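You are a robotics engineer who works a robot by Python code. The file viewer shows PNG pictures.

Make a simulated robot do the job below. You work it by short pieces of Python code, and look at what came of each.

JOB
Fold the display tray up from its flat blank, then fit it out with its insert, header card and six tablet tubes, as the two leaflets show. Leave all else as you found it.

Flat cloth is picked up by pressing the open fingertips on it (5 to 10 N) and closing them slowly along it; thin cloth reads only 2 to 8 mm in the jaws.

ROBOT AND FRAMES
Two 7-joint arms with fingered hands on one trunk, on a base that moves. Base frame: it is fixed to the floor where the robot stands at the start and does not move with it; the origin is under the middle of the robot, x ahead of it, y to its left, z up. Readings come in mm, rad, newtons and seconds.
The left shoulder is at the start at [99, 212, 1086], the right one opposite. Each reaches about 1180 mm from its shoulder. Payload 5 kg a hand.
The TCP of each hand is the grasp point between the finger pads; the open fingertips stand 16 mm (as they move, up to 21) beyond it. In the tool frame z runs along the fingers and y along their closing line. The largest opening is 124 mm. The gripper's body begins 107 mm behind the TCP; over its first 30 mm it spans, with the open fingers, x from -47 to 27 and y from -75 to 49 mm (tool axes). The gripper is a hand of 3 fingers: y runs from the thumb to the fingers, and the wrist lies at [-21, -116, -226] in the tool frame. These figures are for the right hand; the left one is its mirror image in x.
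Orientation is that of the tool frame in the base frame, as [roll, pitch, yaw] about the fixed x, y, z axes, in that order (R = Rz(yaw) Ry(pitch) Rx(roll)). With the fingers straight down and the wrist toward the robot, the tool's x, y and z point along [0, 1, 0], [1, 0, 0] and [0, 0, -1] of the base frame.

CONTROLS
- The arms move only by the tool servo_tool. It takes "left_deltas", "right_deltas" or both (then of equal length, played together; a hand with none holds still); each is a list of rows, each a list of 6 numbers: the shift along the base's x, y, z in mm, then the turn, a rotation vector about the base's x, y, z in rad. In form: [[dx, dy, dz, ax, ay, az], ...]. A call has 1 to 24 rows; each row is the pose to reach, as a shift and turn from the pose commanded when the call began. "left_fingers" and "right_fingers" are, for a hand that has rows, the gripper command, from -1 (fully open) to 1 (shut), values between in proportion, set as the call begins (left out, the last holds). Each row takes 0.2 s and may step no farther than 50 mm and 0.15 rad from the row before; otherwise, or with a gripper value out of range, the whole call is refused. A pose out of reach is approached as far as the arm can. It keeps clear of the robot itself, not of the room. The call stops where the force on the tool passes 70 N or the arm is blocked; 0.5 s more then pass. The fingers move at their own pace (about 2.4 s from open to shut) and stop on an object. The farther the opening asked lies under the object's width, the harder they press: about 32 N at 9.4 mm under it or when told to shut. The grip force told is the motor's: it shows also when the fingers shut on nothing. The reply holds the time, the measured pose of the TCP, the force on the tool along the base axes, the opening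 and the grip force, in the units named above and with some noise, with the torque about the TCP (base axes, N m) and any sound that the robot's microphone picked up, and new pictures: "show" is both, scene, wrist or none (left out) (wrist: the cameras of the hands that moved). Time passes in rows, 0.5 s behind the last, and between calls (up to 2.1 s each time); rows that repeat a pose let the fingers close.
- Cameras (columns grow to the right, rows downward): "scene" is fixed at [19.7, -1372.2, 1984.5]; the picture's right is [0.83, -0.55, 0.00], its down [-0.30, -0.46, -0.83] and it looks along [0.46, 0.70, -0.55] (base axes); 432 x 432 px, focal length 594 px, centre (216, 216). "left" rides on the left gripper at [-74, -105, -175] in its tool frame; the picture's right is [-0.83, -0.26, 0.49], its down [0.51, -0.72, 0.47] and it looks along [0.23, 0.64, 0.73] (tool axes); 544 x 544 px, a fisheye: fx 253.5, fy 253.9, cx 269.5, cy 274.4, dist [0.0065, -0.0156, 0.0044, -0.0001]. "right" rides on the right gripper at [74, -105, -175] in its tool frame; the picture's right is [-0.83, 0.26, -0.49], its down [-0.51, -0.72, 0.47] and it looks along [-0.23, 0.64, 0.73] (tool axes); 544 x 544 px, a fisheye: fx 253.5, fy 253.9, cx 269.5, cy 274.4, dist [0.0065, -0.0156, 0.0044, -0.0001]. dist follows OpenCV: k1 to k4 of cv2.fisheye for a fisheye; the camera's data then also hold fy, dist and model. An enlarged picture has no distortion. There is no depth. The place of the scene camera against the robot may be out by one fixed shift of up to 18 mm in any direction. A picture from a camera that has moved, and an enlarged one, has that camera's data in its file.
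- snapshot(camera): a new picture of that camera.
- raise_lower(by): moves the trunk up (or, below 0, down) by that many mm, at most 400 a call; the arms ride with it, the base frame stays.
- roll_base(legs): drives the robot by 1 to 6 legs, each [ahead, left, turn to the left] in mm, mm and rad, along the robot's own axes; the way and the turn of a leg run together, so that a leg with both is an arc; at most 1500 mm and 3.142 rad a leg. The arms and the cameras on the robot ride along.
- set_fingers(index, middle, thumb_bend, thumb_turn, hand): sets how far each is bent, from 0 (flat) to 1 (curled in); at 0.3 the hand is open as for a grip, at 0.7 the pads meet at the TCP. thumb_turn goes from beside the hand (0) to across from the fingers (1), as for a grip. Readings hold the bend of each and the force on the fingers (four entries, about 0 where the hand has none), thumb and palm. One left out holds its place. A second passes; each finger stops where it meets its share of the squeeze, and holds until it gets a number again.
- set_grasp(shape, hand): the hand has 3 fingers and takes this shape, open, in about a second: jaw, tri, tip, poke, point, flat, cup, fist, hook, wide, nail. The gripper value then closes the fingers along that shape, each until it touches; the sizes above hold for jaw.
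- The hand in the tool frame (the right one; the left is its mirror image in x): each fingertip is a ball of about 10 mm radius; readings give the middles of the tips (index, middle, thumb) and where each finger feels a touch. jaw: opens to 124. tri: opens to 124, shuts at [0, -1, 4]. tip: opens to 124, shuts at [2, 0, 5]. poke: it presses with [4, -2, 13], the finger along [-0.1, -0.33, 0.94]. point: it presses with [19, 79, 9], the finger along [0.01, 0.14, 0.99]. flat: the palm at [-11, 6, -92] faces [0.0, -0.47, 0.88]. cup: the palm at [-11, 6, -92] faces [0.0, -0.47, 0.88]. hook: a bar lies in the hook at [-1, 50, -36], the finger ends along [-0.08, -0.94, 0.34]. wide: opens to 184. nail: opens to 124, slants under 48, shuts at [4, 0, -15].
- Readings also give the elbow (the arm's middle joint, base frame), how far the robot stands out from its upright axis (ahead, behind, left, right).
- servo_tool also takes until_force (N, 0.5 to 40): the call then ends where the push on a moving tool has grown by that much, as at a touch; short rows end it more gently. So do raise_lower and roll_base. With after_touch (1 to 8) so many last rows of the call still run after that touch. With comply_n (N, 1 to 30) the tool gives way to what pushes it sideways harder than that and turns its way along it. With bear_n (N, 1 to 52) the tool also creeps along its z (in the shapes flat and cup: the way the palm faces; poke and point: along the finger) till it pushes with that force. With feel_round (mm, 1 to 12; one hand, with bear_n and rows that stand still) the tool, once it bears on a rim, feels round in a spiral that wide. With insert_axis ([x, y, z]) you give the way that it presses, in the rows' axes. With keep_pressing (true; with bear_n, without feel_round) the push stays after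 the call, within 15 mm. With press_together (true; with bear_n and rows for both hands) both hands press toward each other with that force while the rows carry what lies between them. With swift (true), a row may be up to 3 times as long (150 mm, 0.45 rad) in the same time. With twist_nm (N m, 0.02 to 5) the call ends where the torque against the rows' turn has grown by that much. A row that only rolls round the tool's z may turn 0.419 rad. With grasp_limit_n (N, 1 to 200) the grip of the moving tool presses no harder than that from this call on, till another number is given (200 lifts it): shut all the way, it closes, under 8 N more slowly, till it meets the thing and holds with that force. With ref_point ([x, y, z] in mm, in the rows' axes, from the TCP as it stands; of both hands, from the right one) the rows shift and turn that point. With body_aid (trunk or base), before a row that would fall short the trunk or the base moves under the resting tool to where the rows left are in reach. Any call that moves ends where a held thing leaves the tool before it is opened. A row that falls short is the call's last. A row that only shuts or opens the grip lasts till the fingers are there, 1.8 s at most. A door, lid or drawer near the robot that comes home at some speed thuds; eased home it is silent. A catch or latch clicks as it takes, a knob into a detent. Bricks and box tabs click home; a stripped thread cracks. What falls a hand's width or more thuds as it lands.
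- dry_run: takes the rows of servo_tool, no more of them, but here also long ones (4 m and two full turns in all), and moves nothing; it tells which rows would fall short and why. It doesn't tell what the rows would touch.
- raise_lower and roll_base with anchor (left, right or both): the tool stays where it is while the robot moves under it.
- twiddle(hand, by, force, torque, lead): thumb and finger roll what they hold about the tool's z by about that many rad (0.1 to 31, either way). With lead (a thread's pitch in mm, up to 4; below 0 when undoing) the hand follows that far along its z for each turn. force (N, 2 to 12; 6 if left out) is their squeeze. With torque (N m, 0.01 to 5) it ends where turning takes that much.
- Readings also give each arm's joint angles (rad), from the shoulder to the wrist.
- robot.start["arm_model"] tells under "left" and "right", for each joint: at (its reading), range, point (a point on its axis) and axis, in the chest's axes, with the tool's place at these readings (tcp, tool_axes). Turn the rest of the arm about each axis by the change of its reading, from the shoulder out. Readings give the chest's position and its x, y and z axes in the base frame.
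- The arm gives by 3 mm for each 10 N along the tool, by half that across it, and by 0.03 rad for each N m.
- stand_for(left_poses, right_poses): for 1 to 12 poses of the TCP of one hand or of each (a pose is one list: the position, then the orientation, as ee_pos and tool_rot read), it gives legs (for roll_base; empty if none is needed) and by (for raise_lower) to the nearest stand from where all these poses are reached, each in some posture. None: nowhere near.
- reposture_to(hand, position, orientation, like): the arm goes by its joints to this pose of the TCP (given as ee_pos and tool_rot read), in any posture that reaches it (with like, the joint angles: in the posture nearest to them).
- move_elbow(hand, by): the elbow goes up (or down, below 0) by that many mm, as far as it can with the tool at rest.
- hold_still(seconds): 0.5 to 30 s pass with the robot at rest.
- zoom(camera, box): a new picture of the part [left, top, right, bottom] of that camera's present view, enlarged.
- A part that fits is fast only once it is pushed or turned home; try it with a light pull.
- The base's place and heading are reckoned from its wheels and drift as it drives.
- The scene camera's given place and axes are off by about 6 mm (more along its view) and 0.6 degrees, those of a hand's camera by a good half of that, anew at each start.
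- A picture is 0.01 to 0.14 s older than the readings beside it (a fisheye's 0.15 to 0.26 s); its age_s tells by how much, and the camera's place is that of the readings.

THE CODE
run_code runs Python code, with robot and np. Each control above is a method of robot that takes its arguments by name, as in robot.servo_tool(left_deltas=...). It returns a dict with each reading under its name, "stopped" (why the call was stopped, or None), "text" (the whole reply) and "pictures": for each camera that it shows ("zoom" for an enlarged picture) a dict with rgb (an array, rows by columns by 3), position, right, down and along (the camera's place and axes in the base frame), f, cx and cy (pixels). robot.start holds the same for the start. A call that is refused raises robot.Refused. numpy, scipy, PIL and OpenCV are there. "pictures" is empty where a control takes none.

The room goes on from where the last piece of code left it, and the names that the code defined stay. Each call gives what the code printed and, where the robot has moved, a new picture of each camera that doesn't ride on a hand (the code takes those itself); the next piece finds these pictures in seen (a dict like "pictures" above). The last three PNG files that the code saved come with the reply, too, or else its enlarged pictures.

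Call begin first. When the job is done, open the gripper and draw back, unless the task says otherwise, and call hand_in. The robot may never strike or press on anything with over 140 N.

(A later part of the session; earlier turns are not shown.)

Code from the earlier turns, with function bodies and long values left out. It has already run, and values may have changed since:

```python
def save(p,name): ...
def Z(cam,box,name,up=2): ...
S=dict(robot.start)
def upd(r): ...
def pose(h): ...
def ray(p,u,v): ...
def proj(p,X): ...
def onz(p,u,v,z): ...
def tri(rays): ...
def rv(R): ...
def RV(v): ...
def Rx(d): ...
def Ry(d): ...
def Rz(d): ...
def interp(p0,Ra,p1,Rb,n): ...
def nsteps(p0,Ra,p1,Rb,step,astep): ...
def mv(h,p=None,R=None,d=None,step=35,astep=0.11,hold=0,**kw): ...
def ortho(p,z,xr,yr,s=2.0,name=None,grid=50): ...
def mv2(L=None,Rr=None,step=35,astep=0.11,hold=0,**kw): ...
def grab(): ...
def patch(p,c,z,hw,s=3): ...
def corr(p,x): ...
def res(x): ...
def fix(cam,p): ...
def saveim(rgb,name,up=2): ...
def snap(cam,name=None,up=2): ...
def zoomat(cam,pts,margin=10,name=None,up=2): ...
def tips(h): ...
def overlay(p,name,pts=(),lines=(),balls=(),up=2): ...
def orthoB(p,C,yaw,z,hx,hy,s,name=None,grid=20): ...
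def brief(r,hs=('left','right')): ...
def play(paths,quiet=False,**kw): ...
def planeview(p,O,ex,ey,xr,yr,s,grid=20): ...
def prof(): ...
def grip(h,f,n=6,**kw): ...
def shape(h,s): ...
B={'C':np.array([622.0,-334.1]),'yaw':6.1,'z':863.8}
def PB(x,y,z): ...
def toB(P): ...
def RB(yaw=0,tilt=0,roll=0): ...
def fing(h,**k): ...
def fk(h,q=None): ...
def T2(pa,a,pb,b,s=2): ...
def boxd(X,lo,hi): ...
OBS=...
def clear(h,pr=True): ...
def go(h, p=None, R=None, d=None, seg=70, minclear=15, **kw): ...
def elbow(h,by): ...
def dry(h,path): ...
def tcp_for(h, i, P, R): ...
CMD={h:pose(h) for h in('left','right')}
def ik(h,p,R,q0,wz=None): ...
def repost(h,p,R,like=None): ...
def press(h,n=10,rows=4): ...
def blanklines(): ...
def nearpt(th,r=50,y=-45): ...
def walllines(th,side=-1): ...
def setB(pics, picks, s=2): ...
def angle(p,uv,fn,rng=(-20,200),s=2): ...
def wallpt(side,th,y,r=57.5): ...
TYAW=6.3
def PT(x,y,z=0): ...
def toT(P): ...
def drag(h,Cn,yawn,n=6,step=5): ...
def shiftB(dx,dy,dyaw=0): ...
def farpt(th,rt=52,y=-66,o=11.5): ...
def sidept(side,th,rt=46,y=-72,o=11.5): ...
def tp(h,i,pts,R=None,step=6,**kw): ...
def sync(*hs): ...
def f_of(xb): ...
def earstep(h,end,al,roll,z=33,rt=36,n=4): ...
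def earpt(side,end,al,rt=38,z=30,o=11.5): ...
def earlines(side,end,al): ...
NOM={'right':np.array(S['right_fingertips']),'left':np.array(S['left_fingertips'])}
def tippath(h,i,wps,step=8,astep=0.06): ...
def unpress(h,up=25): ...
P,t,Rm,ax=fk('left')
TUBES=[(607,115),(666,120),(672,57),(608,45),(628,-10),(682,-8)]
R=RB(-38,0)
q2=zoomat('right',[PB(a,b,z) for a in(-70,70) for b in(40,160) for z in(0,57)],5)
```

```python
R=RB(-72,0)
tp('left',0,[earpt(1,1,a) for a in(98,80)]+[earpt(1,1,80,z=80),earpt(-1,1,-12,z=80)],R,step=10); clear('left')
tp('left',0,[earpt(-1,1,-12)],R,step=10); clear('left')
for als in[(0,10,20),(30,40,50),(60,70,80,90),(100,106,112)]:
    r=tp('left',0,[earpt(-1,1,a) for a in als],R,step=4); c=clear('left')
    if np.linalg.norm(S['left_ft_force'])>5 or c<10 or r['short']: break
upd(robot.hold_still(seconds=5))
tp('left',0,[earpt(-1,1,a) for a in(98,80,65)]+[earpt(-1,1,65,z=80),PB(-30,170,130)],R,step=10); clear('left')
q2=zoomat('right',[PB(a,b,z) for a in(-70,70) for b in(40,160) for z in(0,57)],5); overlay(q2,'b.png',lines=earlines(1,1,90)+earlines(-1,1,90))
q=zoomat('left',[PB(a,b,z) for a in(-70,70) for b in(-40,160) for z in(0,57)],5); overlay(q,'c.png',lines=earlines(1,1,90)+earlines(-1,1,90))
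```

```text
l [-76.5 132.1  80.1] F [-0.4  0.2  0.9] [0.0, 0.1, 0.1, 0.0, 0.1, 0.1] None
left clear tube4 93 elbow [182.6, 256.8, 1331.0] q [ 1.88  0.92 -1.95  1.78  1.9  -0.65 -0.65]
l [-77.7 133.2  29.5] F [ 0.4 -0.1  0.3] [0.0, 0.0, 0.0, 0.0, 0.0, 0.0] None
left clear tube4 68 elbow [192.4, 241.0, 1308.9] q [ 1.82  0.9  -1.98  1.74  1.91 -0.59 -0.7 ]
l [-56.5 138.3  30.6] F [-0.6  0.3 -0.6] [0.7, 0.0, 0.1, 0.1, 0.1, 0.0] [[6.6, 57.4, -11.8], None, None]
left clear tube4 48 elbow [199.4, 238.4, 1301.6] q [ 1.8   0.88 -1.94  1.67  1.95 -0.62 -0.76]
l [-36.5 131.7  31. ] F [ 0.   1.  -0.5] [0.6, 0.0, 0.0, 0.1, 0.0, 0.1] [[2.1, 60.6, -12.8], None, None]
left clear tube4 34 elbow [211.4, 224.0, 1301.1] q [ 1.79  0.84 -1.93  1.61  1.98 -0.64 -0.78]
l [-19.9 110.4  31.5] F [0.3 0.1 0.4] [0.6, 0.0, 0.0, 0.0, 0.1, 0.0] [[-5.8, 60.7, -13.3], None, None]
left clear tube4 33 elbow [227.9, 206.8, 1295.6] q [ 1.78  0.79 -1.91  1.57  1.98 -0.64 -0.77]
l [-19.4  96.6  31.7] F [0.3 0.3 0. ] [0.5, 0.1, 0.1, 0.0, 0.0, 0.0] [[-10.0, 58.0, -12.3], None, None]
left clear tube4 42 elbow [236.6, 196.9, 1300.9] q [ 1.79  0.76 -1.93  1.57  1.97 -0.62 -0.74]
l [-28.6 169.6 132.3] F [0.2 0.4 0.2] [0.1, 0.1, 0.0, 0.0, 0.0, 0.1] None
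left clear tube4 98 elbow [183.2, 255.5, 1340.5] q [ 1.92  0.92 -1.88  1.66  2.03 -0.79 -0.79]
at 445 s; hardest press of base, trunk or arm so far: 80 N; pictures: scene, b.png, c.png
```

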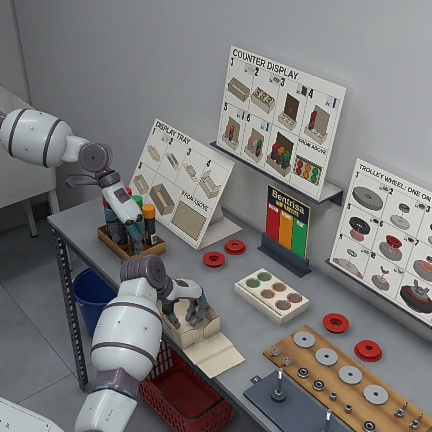

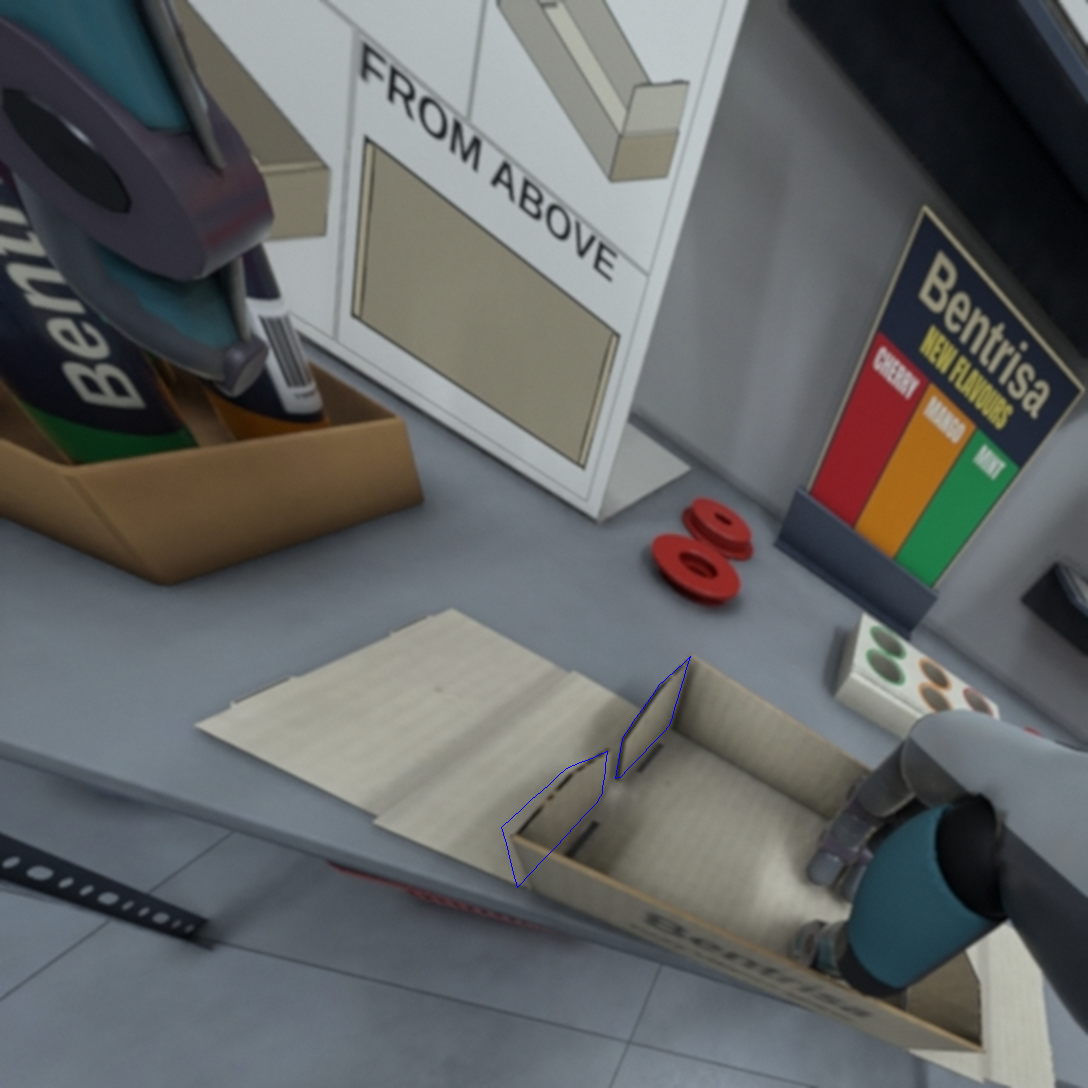

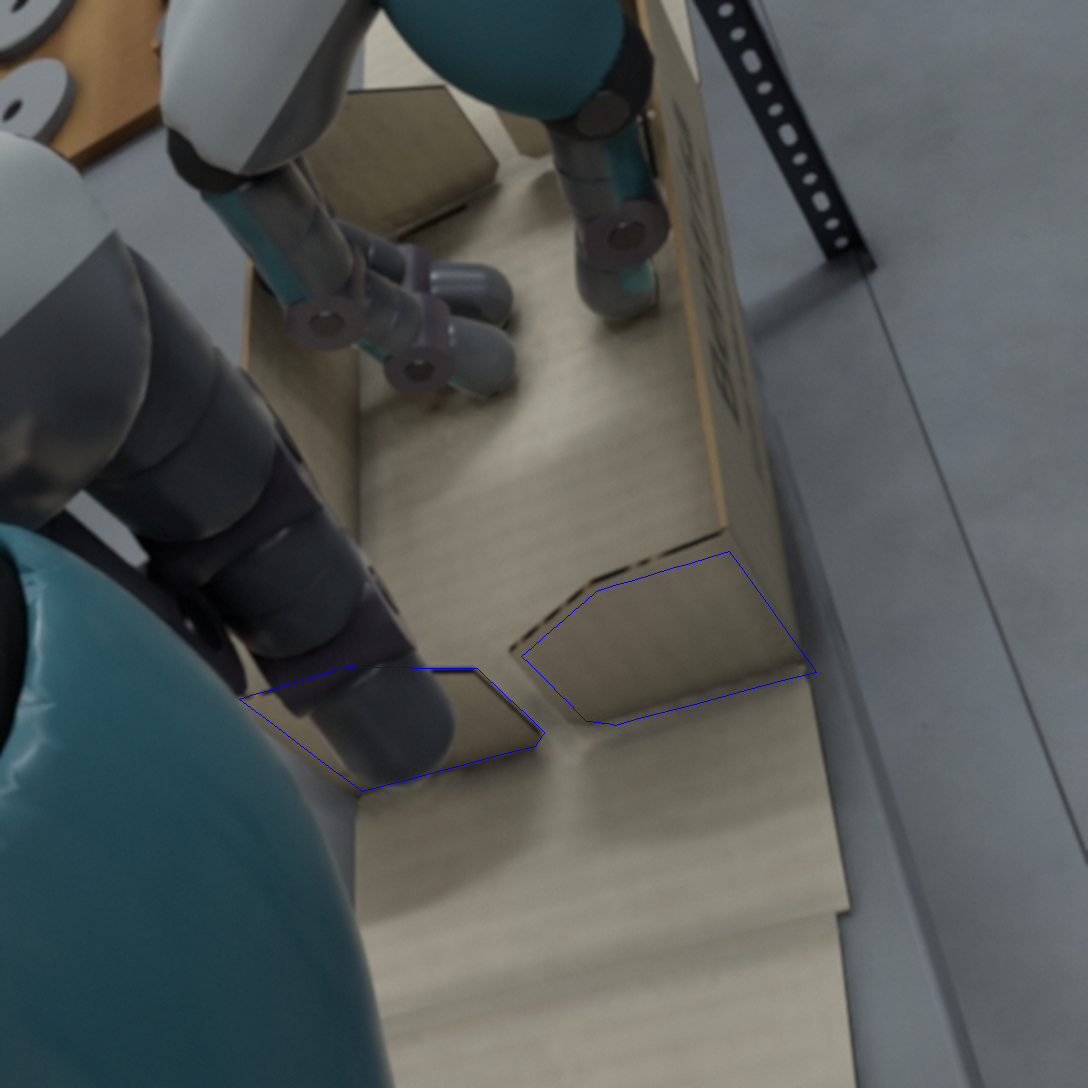

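```python
r=go('left',PB(-190,170,110),RB(0,10))
shape('left','point'); fing('left',index=0.0); upd(robot.hold_still(seconds=1.5)); NOM['left']=np.array(S['left_fingertips']); print(NOM['left'])
print(toT(PB(0,0,0)))
CMD['right']=pose('right'); press('right',9)
r=drag('right',PT(47,12),TYAW+9,n=9,step=2.5)
press('right',16)
q2=snap('right'); orthoB(q2,B['C'],B['yaw'],B['z'],130,240,2.5,'a.png');
q=snap('left'); orthoB(q,B['C'],B['yaw'],B['z'],130,240,2.5,'b.png');
```

```text
L p [ 394.  -156.2  975.8] F [-0.6 -0.6  0.4] w 68.1 ff [0.1, 0.0, 0.0, 0.0, 0.0, 0.0] err [1.4 0.6 2. ] 0.1
  > right_still pressing with: 16
  > right_touch: [[14.0, 21.3, 16.8], -, [5.0, -24.1, 16.1]]
left clear tube4 292 elbow [142.4, 282.3, 1290.2] q [ 1.74  1.03 -1.89  2.39  0.37 -1.28  1.63]
[0.02, 1.0, 0.99, 0.86] [[-15.5, 116.4, -25.9], [13.7, -8.6, -69.5], [-24.3, 36.7, -32.3]]
[[-16.4 118.9 -29.1]
 [ 13.7  -8.6 -69.5]
 [-24.3  36.7 -32.3]]
[49.31  8.62  0.  ]
R p [ 577.8 -360.2  878.3] F [ 0.7 -1.4 -0.4] w 25.1 ff [0.1, 0.2, 0.0, 0.1, 0.3, 0.0] err [ 0.2 -1.1  0.2] 0.1
STOPPED stopped in row 4 (right hand): the held thing left the tool; the commanded pose is now the measured one
  > left_mean force: [0.21, -0.23, -0.09]
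  > right_mean force: [-0.46, 0.06, 10.29]
  > stopped in row 4 (right hand): the held thing left the tool; the commanded pose is now the measured one
R p [ 583.7 -354.9  879.7] F [-1.9  0.5  9.9] w 20.3 ff [1.1, 0.2, 0.1, 0.0, 8.5, 0.1] err [-0.   1.6  1.4] 0.3
  > right_touch: [[13.3, 23.5, 17.0], -, [4.8, -27.1, 17.9]]
R p [ 583.3 -354.9  877.5] F [-1.   1.4 15.4] w 27.6 ff [1.2, 0.3, 0.1, 0.0, 13.9, 0.0] err [-0.4  0.  -2.2] 0.2
  > left_mean force: [0.07, -0.09, 0.08]
  > right_mean force: [-0.53, 1.18, 14.27]
  > right_still pressing with: 16
  > right_touch: [[12.9, 20.8, 16.2], -, [4.2, -27.3, 16.5]]
at 459 s; hardest press of base, trunk or arm so far: 80 N; pictures: scene, a.png, b.png
```

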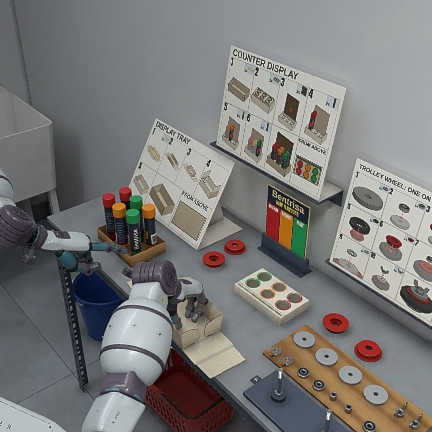

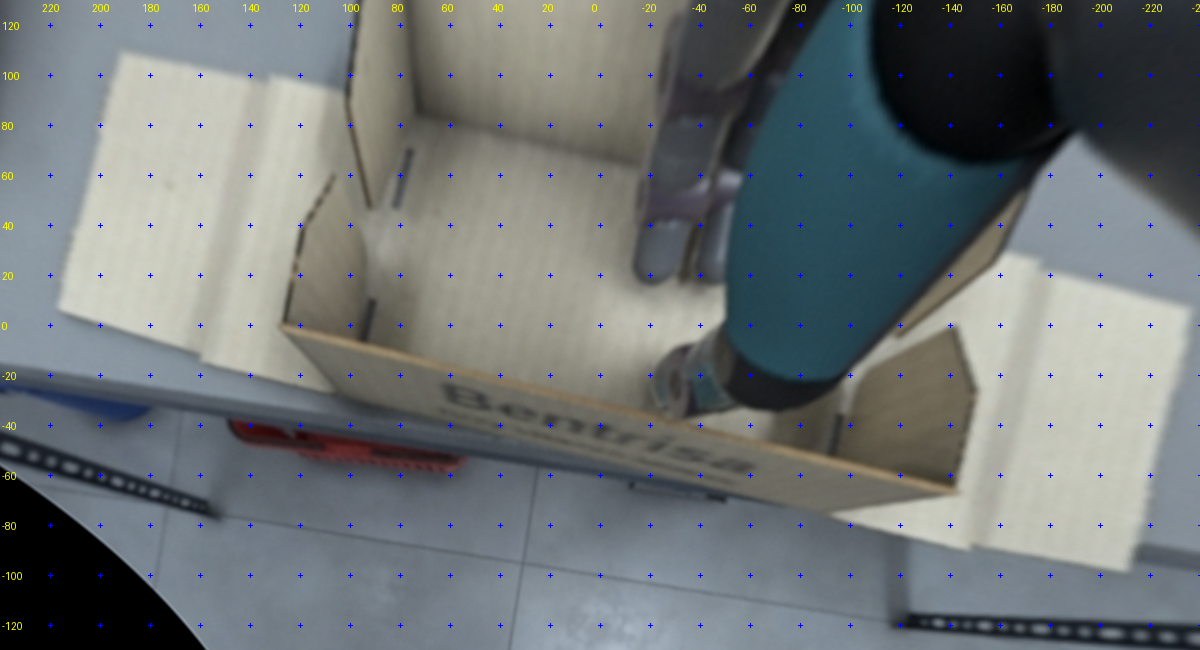

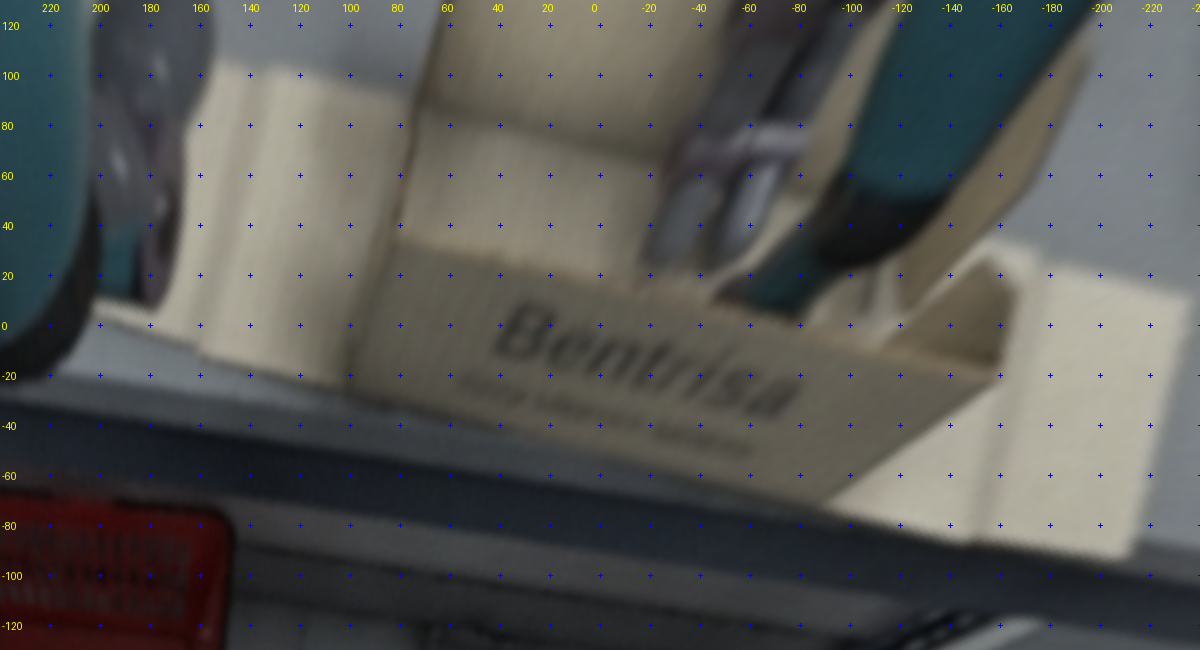

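```python
shiftB(6.1,-9.8,-13.5)
unpress('right',12)
print(toB(tips('right')))
r=mv('right',PB(-4,-20,19),RB(0,0),step=4,astep=0.05)
def carry(h,Cn,yawn,step=4,**kw):
    p,R=CMD[h]; D=Rz(yawn-B['yaw']); Cn=np.array([Cn[0],Cn[1],B['z']])
    p1=Cn+D@(p-PB(0,0,0)); R1=D@R
    r=play({h:interp(p,R,p1,R1,nsteps(p,R,p1,R1,step,0.04))},**kw); B['C']=Cn[:2]; B['yaw']=yawn; return r
grip('right',0.53,n=3,quiet=True)
r=carry('right',PT(46,12),TYAW+12)
q2=snap('right'); orthoB(q2,B['C'],B['yaw'],B['z'],130,240,2.5,'a.png');
```

```text
B [ 585.87 -334.26] 1.8000000000000007 T [54.56  3.27  0.  ]
[[ 17.23  -9.47  12.  ]
 [ 23.23 -32.19  10.87]
 [-25.31 -27.55  12.91]]
R p [ 581.6 -354.5  883.4] F [-0.6  0.3  0. ] w 22.3 ff [0.0, 0.1, 0.0, 0.1, 0.1, 0.0] err [-0.9 -0.1  0.6] 0.4
R p [ 579.7 -345.3  882.1] F [-0.2  0.2  0.2] w 29.2 ff [0.0, 0.1, 0.0, 0.1, 0.5, 0.0] err [ 0.8  1.5 -0.7] 0.2
  > right_touch: [-, -, [3.8, -51.5, -34.4]]
at 467 s; hardest press of base, trunk or arm so far: 80 N; pictures: scene, a.png
```

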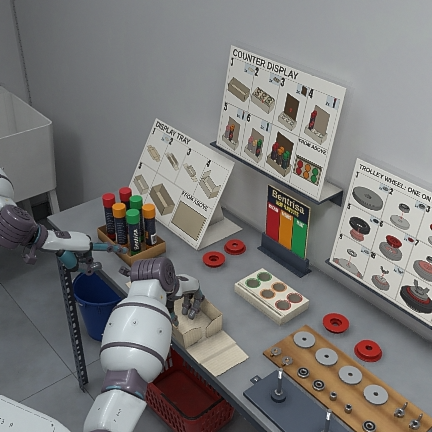

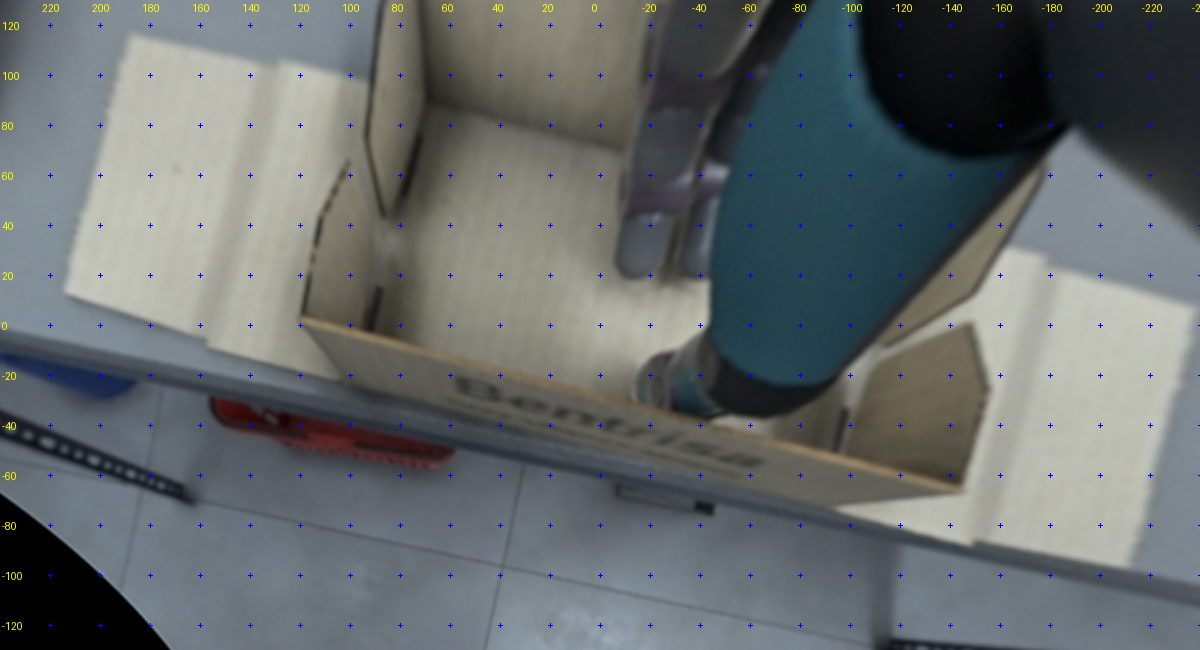

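```python
shiftB(9.9,-11.9,-14.3)
sync('left','right')
R=RB(0,-12)
r=go('left',tcp_for('left',0,PB(20,190,60),R),R)
r=go('left',tcp_for('left',0,PB(20,190,16),R),R,step=10); print(toB(tips('left')))
r=mv('left',d=[0,0,-12],step=1.5,until_force=2); print(toB(tips('left')))
r=mv('left',d=[0,0,-2],quiet=True)
r=mv('left',d=Rz(B['yaw'])@[-47,-5,0],step=4)
r=mv('left',d=[0,0,35],step=10)
q2=snap('right'); orthoB(q2,B['C'],B['yaw']+12,B['z'],130,240,2.5,'a.png');
```

```text
B [ 589.54 -334.71] 4.0 T [58.16  2.42  0.  ]
L p [ 473.2 -137.4  923.3] F [ 0.9  0.6 -0.4] w 67.0 ff [0.0, 0.1, 0.0, 0.1, 0.0, 0.1] err [ 0.2 -1.4  3.2] 0.2
left clear tube4 148 elbow [191.7, 243.4, 1306.7] q [ 1.79  0.9  -1.87  1.99  0.94 -1.14  1.35]
L p [ 472.4 -136.   877.9] F [-0.5  0.4 -0.2] w 67.0 ff [0.0, 0.1, 0.0, 0.1, 0.1, 0.0] err [-0.6 -0.   1.8] 0.2
left clear tube4 136 elbow [195.2, 237.2, 1282.3] q [ 1.73  0.88 -1.89  1.95  0.87 -1.1   1.38]
[[ 19.32 189.67  17.79]
 [-96.91 219.95  83.9 ]
 [-60.44 181.94  38.01]]
L p [ 472.9 -135.4  867.2] F [ 1.2 -0.3 -0.2] w 67.0 ff [0.1, 0.0, 0.0, 0.0, 0.0, 0.0] err [-0.1  0.6  3.1] 0.2
[[ 19.86 190.24   7.11]
 [-96.37 220.58  73.18]
 [-59.9  182.53  27.33]]
L p [ 425.9 -144.2  863.6] F [-0.4  0.3 -0.6] w 70.4 ff [0.0, 0.0, 0.0, 0.1, 0.0, 0.0] err [-0.6  0.   1.5] 0.2
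L p [ 427.1 -144.3  898. ] F [ 0.7 -0.6  0.1] w 67.3 ff [0.1, 0.1, 0.1, 0.1, 0.1, 0.1] err [ 0.6 -0.1  0.9] 0.2
at 478 s; hardest press of base, trunk or arm so far: 80 N; pictures: scene, a.png
```

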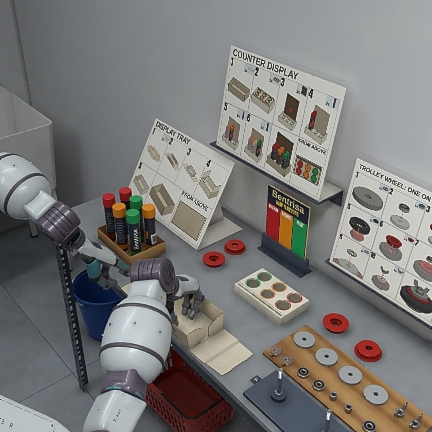

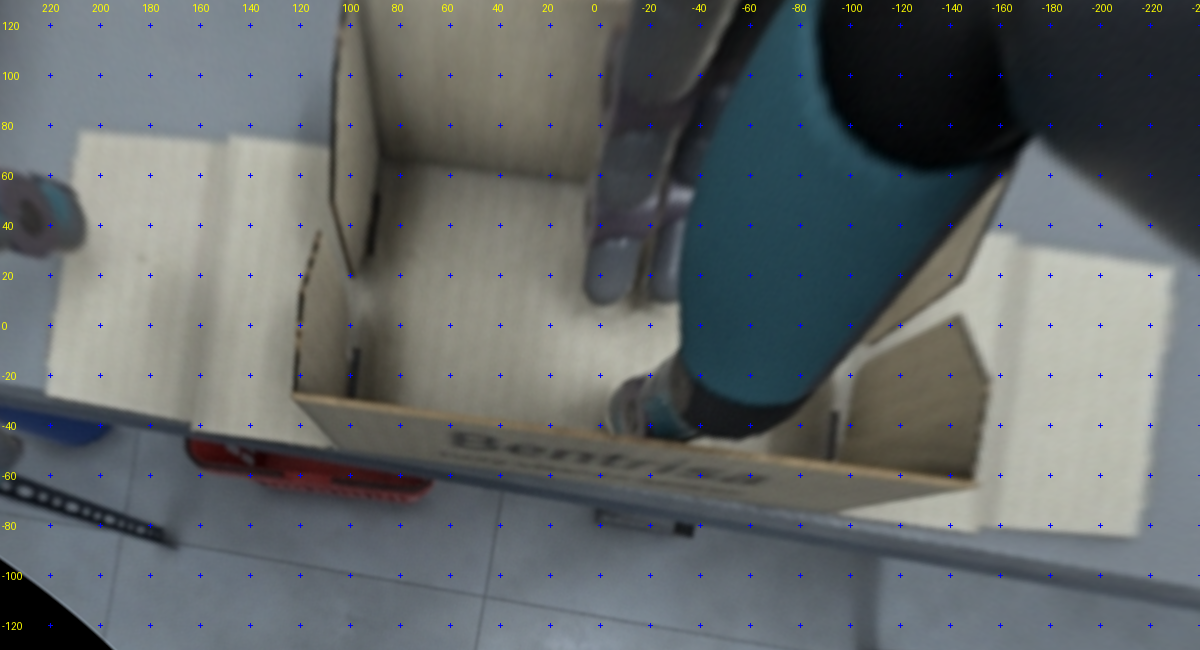

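```python
B['yaw']+=12; shiftB(-2.7,-3.1,-7.1)
R=RB(0,-12)
r=go('left',tcp_for('left',0,PB(35,190,40),R),R)
tp('left',0,[PB(35,190,12),PB(35,190,-2)],R,step=4)
tp('left',0,[PB(-5,186,-2)],R,step=4)
r=mv('left',d=[0,0,45],step=10)
q2=snap('right'); orthoB(q2,B['C'],B['yaw']+9,B['z'],130,240,2.5,'a.png');
```

```text
B [ 587.8  -338.44] 8.9 T [56.02 -1.09  0.  ]
L p [ 467.6 -150.3  901.6] F [-0.5 -0.1  0.4] w 67.3 ff [0.0, 0.0, 0.0, 0.1, 0.0, 0.0] err [-1.2 -1.7  2.6] 0.4
left clear tube4 154 elbow [202.2, 232.6, 1290.5] q [ 1.75  0.86 -1.86  1.98  0.9  -1.19  1.48]
l [ 38.8 190.2   7. ] F [0.  0.5 1.4] [1.6, 0.1, 0.0, 0.0, 0.0, 0.0] [[-17.0, 123.7, -27.3], None, None]
l [ -4.4 180.8   7.1] F [-0.4  1.1  2.4] [2.2, 0.0, 0.0, 0.0, 0.0, 0.0] [[-21.1, 121.8, -24.7], None, None]
L p [ 429.9 -160.   904.8] F [-0.3  0.   0.1] w 70.5 ff [0.0, 0.0, 0.0, 0.0, 0.1, 0.0] err [-0.8 -1.8  1.7] 0.2
  > right_touch: [-, [-15.8, 67.7, -35.3], [1.6, -53.3, -34.4]]
at 486 s; hardest press of base, trunk or arm so far: 80 N; pictures: scene, a.png
```

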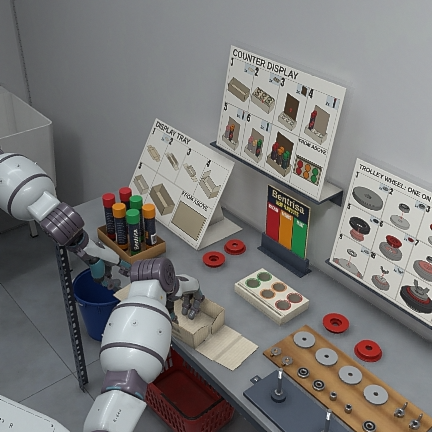

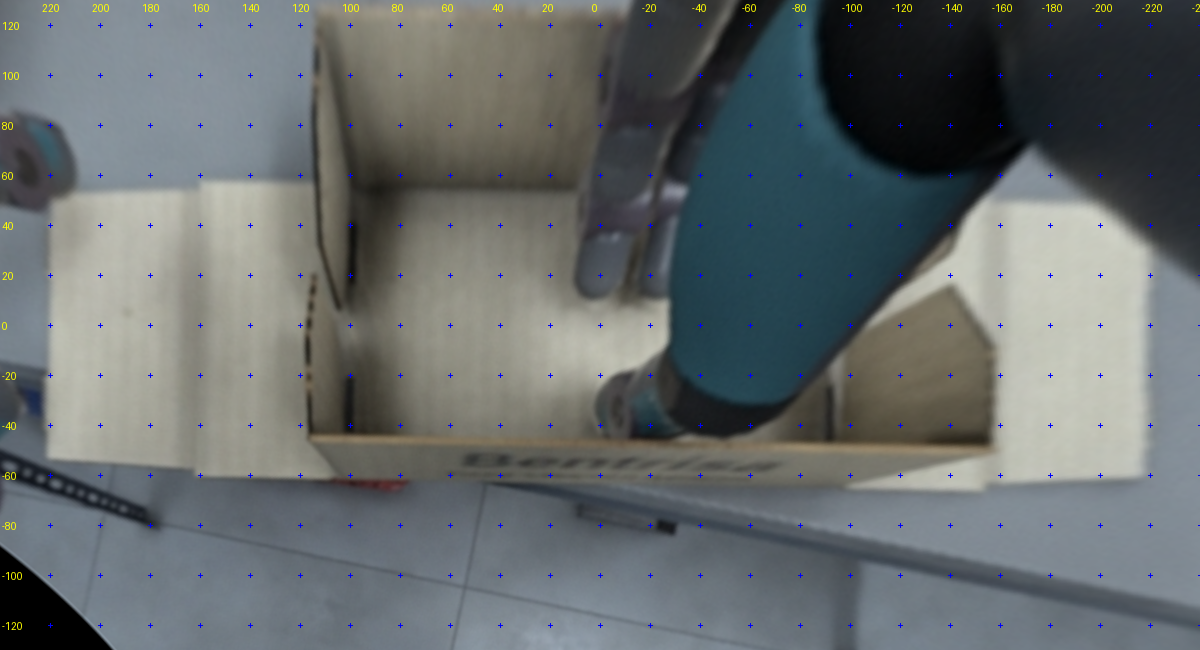

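```python
B['yaw']+=9; shiftB(-3.2,1.5,-0.9)
r=mv('right',PB(-3,-22,17),RB(0,0),step=3,quiet=True); press('right',16)
print(toT(tips('right')))
sync('left')
R=RB(0,28)
tp('left',0,[PB(-60,170,70)],RB(0,5),step=15)
tp('left',0,[PB(-105,146,40),PB(-105,146,-22)],R,step=15); clear('left')
print(toT(PB(-52,146,0)))
tp('left',0,[PB(-53,146,-22),PB(-53,146,16)],R,step=5)
def endpt(end,th,x=-35,rt=44,o=12):
    t=np.radians(th); return PB(x,end*(101+rt*np.cos(t)+o*np.sin(t)),-1+rt*np.sin(t)-o*np.cos(t))
def endlines(end,th,be=0):
    t=np.radians(th); b=np.radians(th+be/2); c=np.radians(th+be)
    P=[np.array([101,0.])]; P.append(P[0]+58*np.array([np.cos(t),np.sin(t)])); P.append(P[1]+5*np.array([np.cos(b),np.sin(b)])); P.append(P[2]+55*np.array([np.cos(c),np.sin(c)]))
    L=[]; W=[59.5,59.5,56.5,53]
    for i in range(4):
        L.append((PB(-W[i],end*P[i][0],P[i][1]),PB(W[i],end*P[i][0],P[i][1])))
        if i<3:
            for s_ in(-1,1): L.append((PB(s_*W[i],end*P[i][0],P[i][1]),PB(s_*W[i+1],end*P[i+1][0],P[i+1][1])))
    return L
tp('left',0,[endpt(1,40,-45),endpt(1,50),endpt(1,60),endpt(1,70)],RB(0,22),step=4)
q2=zoomat('right',[PB(a,b,z) for a in(-70,70) for b in(60,160) for z in(0,110)],5); overlay(q2,'b.png',lines=endlines(1,70),balls=tips('left'))
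```

```text
B [ 584.29 -337.99] 17.0 T [52.58 -0.27  0.  ]
R p [ 586.8 -360.2  878.3] F [-0.7 -1.7 18. ] w 29.6 ff [3.2, 0.4, 0.1, 0.1, 14.4, 0.0] err [-1.1 -0.3 -2.5] 0.2
  > left_mean force: [-0.08, -0.09, -0.01]
  > right_mean force: [0.48, -0.36, 11.85]
  > right_still pressing with: 16
  > right_touch: [[13.0, 25.1, 16.2], [-16.3, 69.4, -38.8], [5.1, -29.1, 15.6]]
[[ 74.9  -10.27   9.38]
 [ 80.05 -32.8   10.43]
 [ 27.75 -27.19  10.54]]
l [-59.3 167.4  71.6] F [-0.3 -0.4  0. ] [0.1, 0.1, 0.0, 0.1, 0.0, 0.0] None
l [-105.1  143.4  -21. ] F [-0.5 -1.   0.7] [0.0, 0.0, 0.0, 0.0, 0.0, 0.0] None
left clear table 251 elbow [230.2, 107.2, 1103.7] q [ 1.33  0.53 -2.12  2.05 -0.2  -1.86  2.2 ]
[-25.62 133.54   0.  ]
l [-51.4 144.5  22. ] F [-1.  -0.3 -0.9] [0.9, 0.0, 0.0, 0.0, 0.0, 0.1] [[-22.8, 126.4, -42.0], None, None]
l [-37.  136.4  30.3] F [-0.5  0.5 -0.6] [0.5, 0.0, 0.0, 0.0, 0.1, 0.1] [[-18.9, 102.6, -45.3], None, None]
at 502 s; hardest press of base, trunk or arm so far: 80 N; pictures: scene, b.png
```

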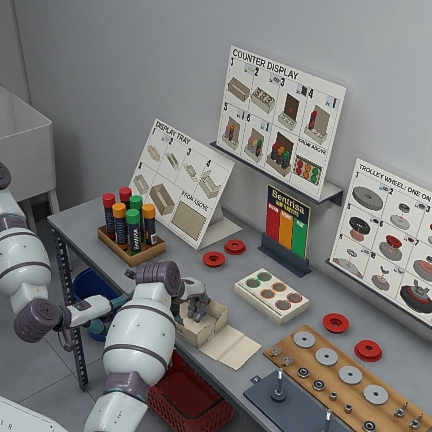

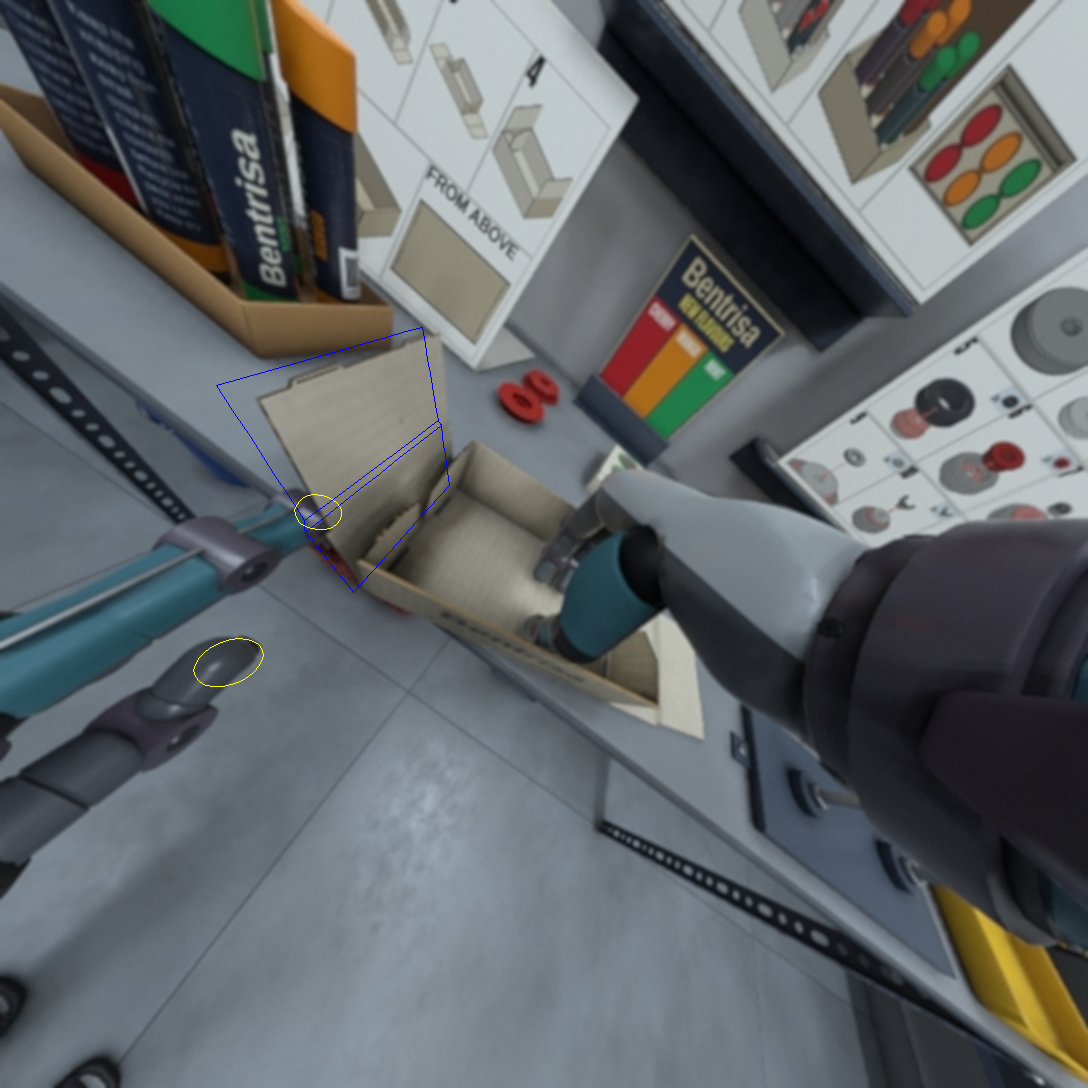

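```python
for th in(80,86,91,95):
    tp('left',0,[endpt(1,th,-30)],RB(0,20),step=3)
    if S['left_finger forces'][0]>2.5: break
upd(robot.hold_still(seconds=8))
q2=zoomat('right',[PB(a,b,z) for a in(-60,60) for b in(70,120) for z in(0,100)],0); overlay(q2,'a.png',lines=endlines(1,90),balls=tips('left'))
q=zoomat('left',[PB(a,b,z) for a in(-60,60) for b in(40,170) for z in(0,120)],5); overlay(q,'b.png',lines=endlines(1,90),balls=tips('left'))
tp('left',0,[endpt(1,75,-35),endpt(1,55,-40),PB(-100,150,40)],RB(0,20),step=8)
q=zoomat('left',[PB(a,b,z) for a in(-60,60) for b in(40,170) for z in(0,120)],5); overlay(q,'c.png',lines=endlines(1,60),balls=tips('left'))
```

```text
l [-27.8 122.4  42.1] F [ 0.5  0.9 -0.8] [0.7, 0.1, 0.0, 0.0, 0.1, 0.1] [[-25.1, 103.1, -52.8], None, None]
l [-30.1 122.5  39.4] F [-0.3  0.1 -0.7] [0.5, 0.1, 0.1, 0.1, 0.0, 0.0] [[-20.6, 96.9, -46.0], None, None]
l [-31.2 116.6  34.1] F [ 0.6  0.1 -0.4] [0.6, 0.0, 0.1, 0.1, 0.0, 0.0] [[-22.0, 97.2, -46.4], None, None]
l [-27.2 117.7  47.5] F [ 0.4  1.2 -0.3] [0.5, 0.1, 0.0, 0.1, 0.0, 0.0] [[-19.1, 103.2, -51.7], None, None]
l [-98.6 149.7  41.5] F [-0.3 -0.5 -0.4] [0.0, 0.1, 0.0, 0.1, 0.0, 0.0] None
at 519 s; hardest press of base, trunk or arm so far: 80 N; pictures: scene, a.png, b.png, c.png
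```

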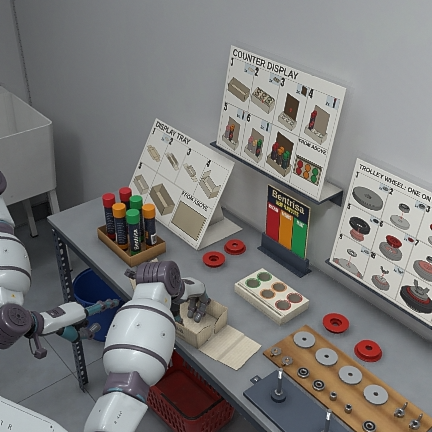

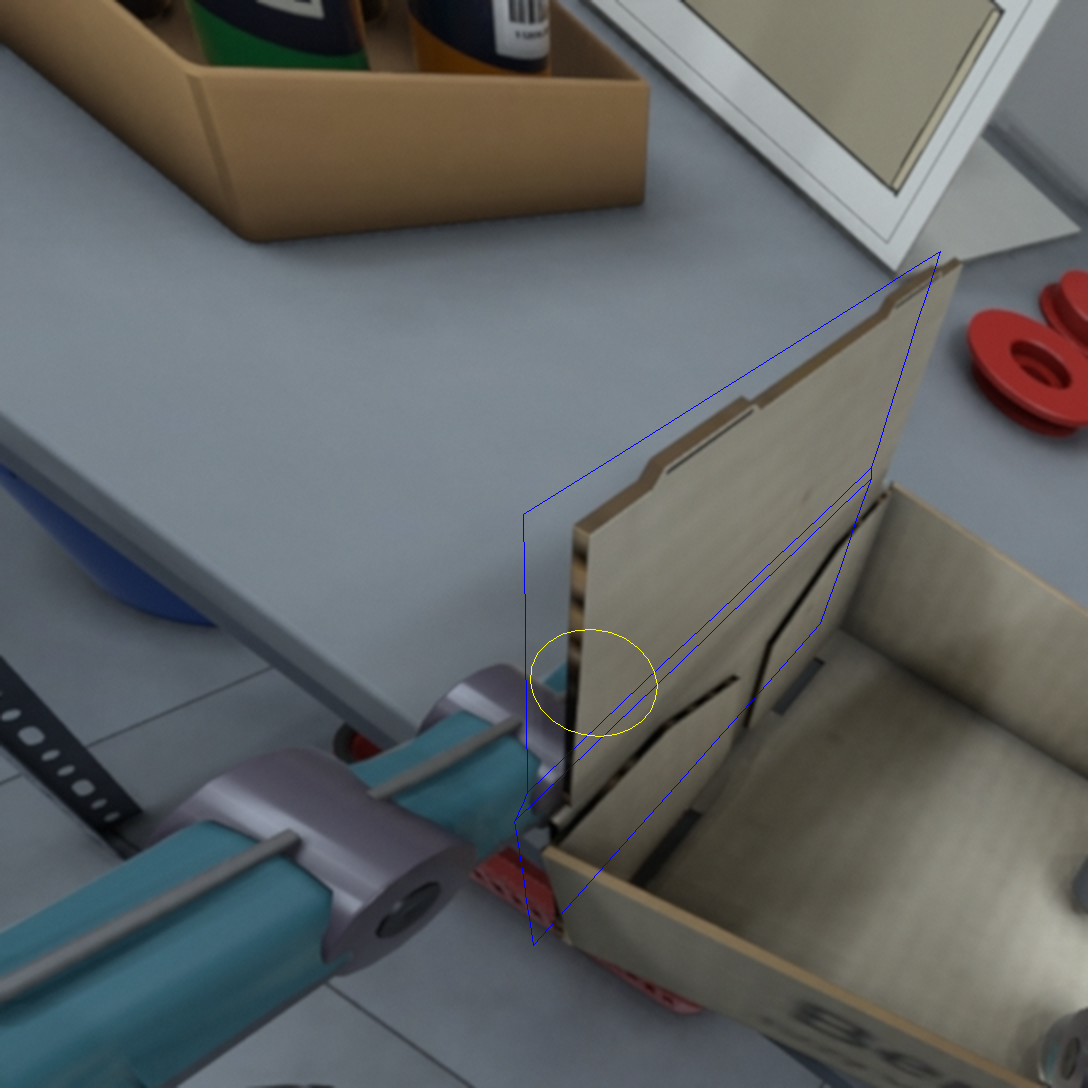

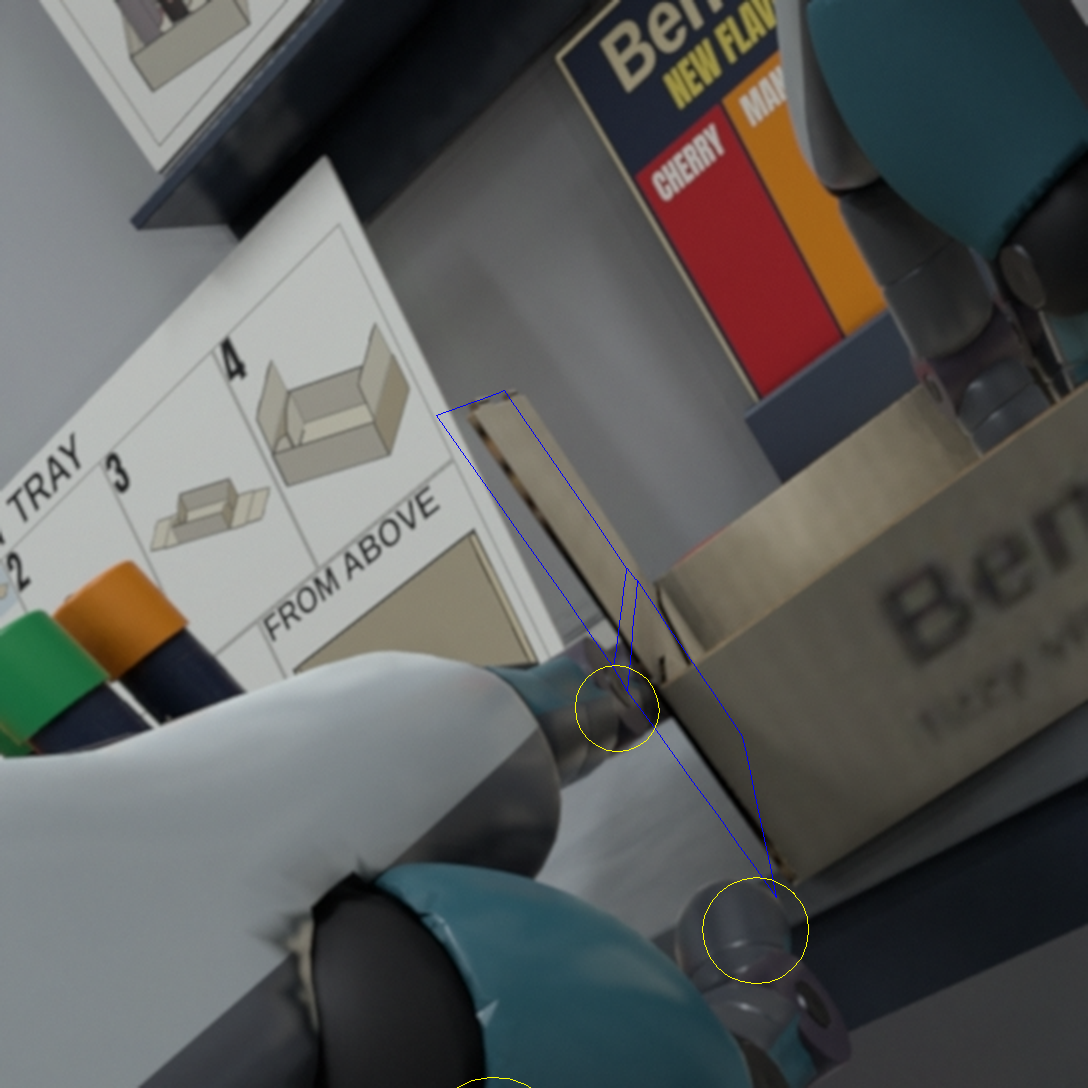

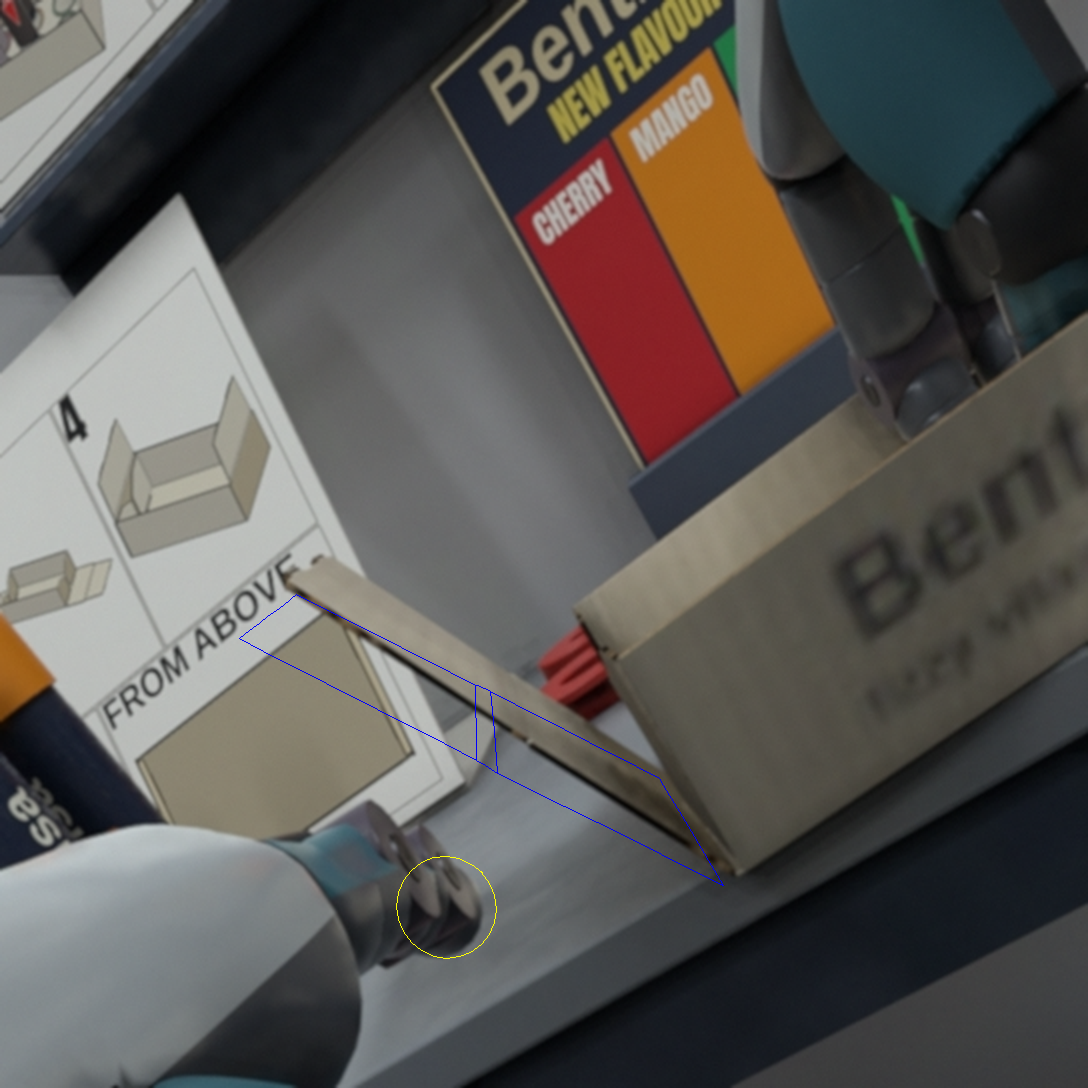

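```python
shiftB(3,-3,0)
r=go('left',PB(-200,190,130),RB(-10,5)); shape('left','jaw'); grip('left',0.6,n=8,quiet=True)
unpress('right',25)
r=go('right',PB(-3,-22,110),step=12,right_fingers=0.6)
q2=zoomat('right',[PB(a,b,z) for a in(-60,60) for b in(-100,120) for z in(0,57)],10); overlay(q2,'a.png',lines=walllines(90,1)+walllines(90,-1))
r=go('right',PB(-130,-190,130),RB(-10,0)); shape('right','point'); fing('right',index=0.0)
r=go('left',PB(-4,45,140),RB(0,0)); NOM['right']=np.array(S['right_fingertips']); print(NOM['right'])
sync('left','right')
q=snap('left'); orthoB(q,B['C'],B['yaw'],B['z'],130,240,2.5,'b.png');
```

```text
B [ 588.04 -339.99] 17.0 T [56.09 -2.66  0.  ]
L p [ 343.5 -216.9  993.5] F [-0.2 -0.2  0.5] w 67.2 ff [0.1, 0.1, 0.0, 0.0, 0.1, 0.0] err [ 2.3 -0.1 -0.3] 0.4
  > right_still pressing with: 16
  > right_touch: [[13.7, 24.6, 16.3], [-16.1, 69.2, -38.6], [5.8, -30.7, 15.7]]
left clear tube0 324 elbow [209.8, 223.4, 1284.0] q [ 1.73  0.84 -1.82  2.46  0.53 -1.6   1.82]
R p [ 591.4 -362.   972.6] F [-0.6 -0.3  0.7] w 26.0 ff [0.0, 0.0, 0.0, 0.1, 0.1, 0.0] err [-0.2 -0.1 -1.2] 0.2
right clear axles 205 elbow [200.2, -715.7, 1041.7] q [ 1.08  0.44 -0.78  1.75  0.56 -1.43  0.52]
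R p [ 518.  -561.2  992. ] F [1.1 0.3 0.3] w 26.0 ff [0.1, 0.0, 0.0, 0.0, 0.0, 0.1] err [-1.3 -1.5 -1.8] 0.3
right clear axles 209 elbow [86.7, -860.8, 1063.6] q [ 0.87  0.8  -0.56  2.01  0.67 -1.44  0.6 ]
[0.0, 1.0, 1.0, 0.87] [[16.0, 120.5, -31.7], [-13.9, -9.8, -68.8], [24.0, 37.7, -32.2]]
L p [ 573.9 -298.5 1002.9] F [0.3 0.7 0.2] w 23.3 ff [0.1, 0.1, 0.1, 0.0, 0.1, 0.0] err [ 2.8 -0.4 -0.9] 0.3
left clear tube4 220 elbow [301.0, 95.5, 1291.8] q [ 1.77  0.52 -1.68  1.79  0.82 -1.47  1.66]
[[ 17.3 119.  -30.8]
 [-13.9  -9.8 -68.8]
 [ 24.   37.7 -32.2]]
at 544 s; hardest press of base, trunk or arm so far: 80 N; pictures: scene, a.png, b.png
```

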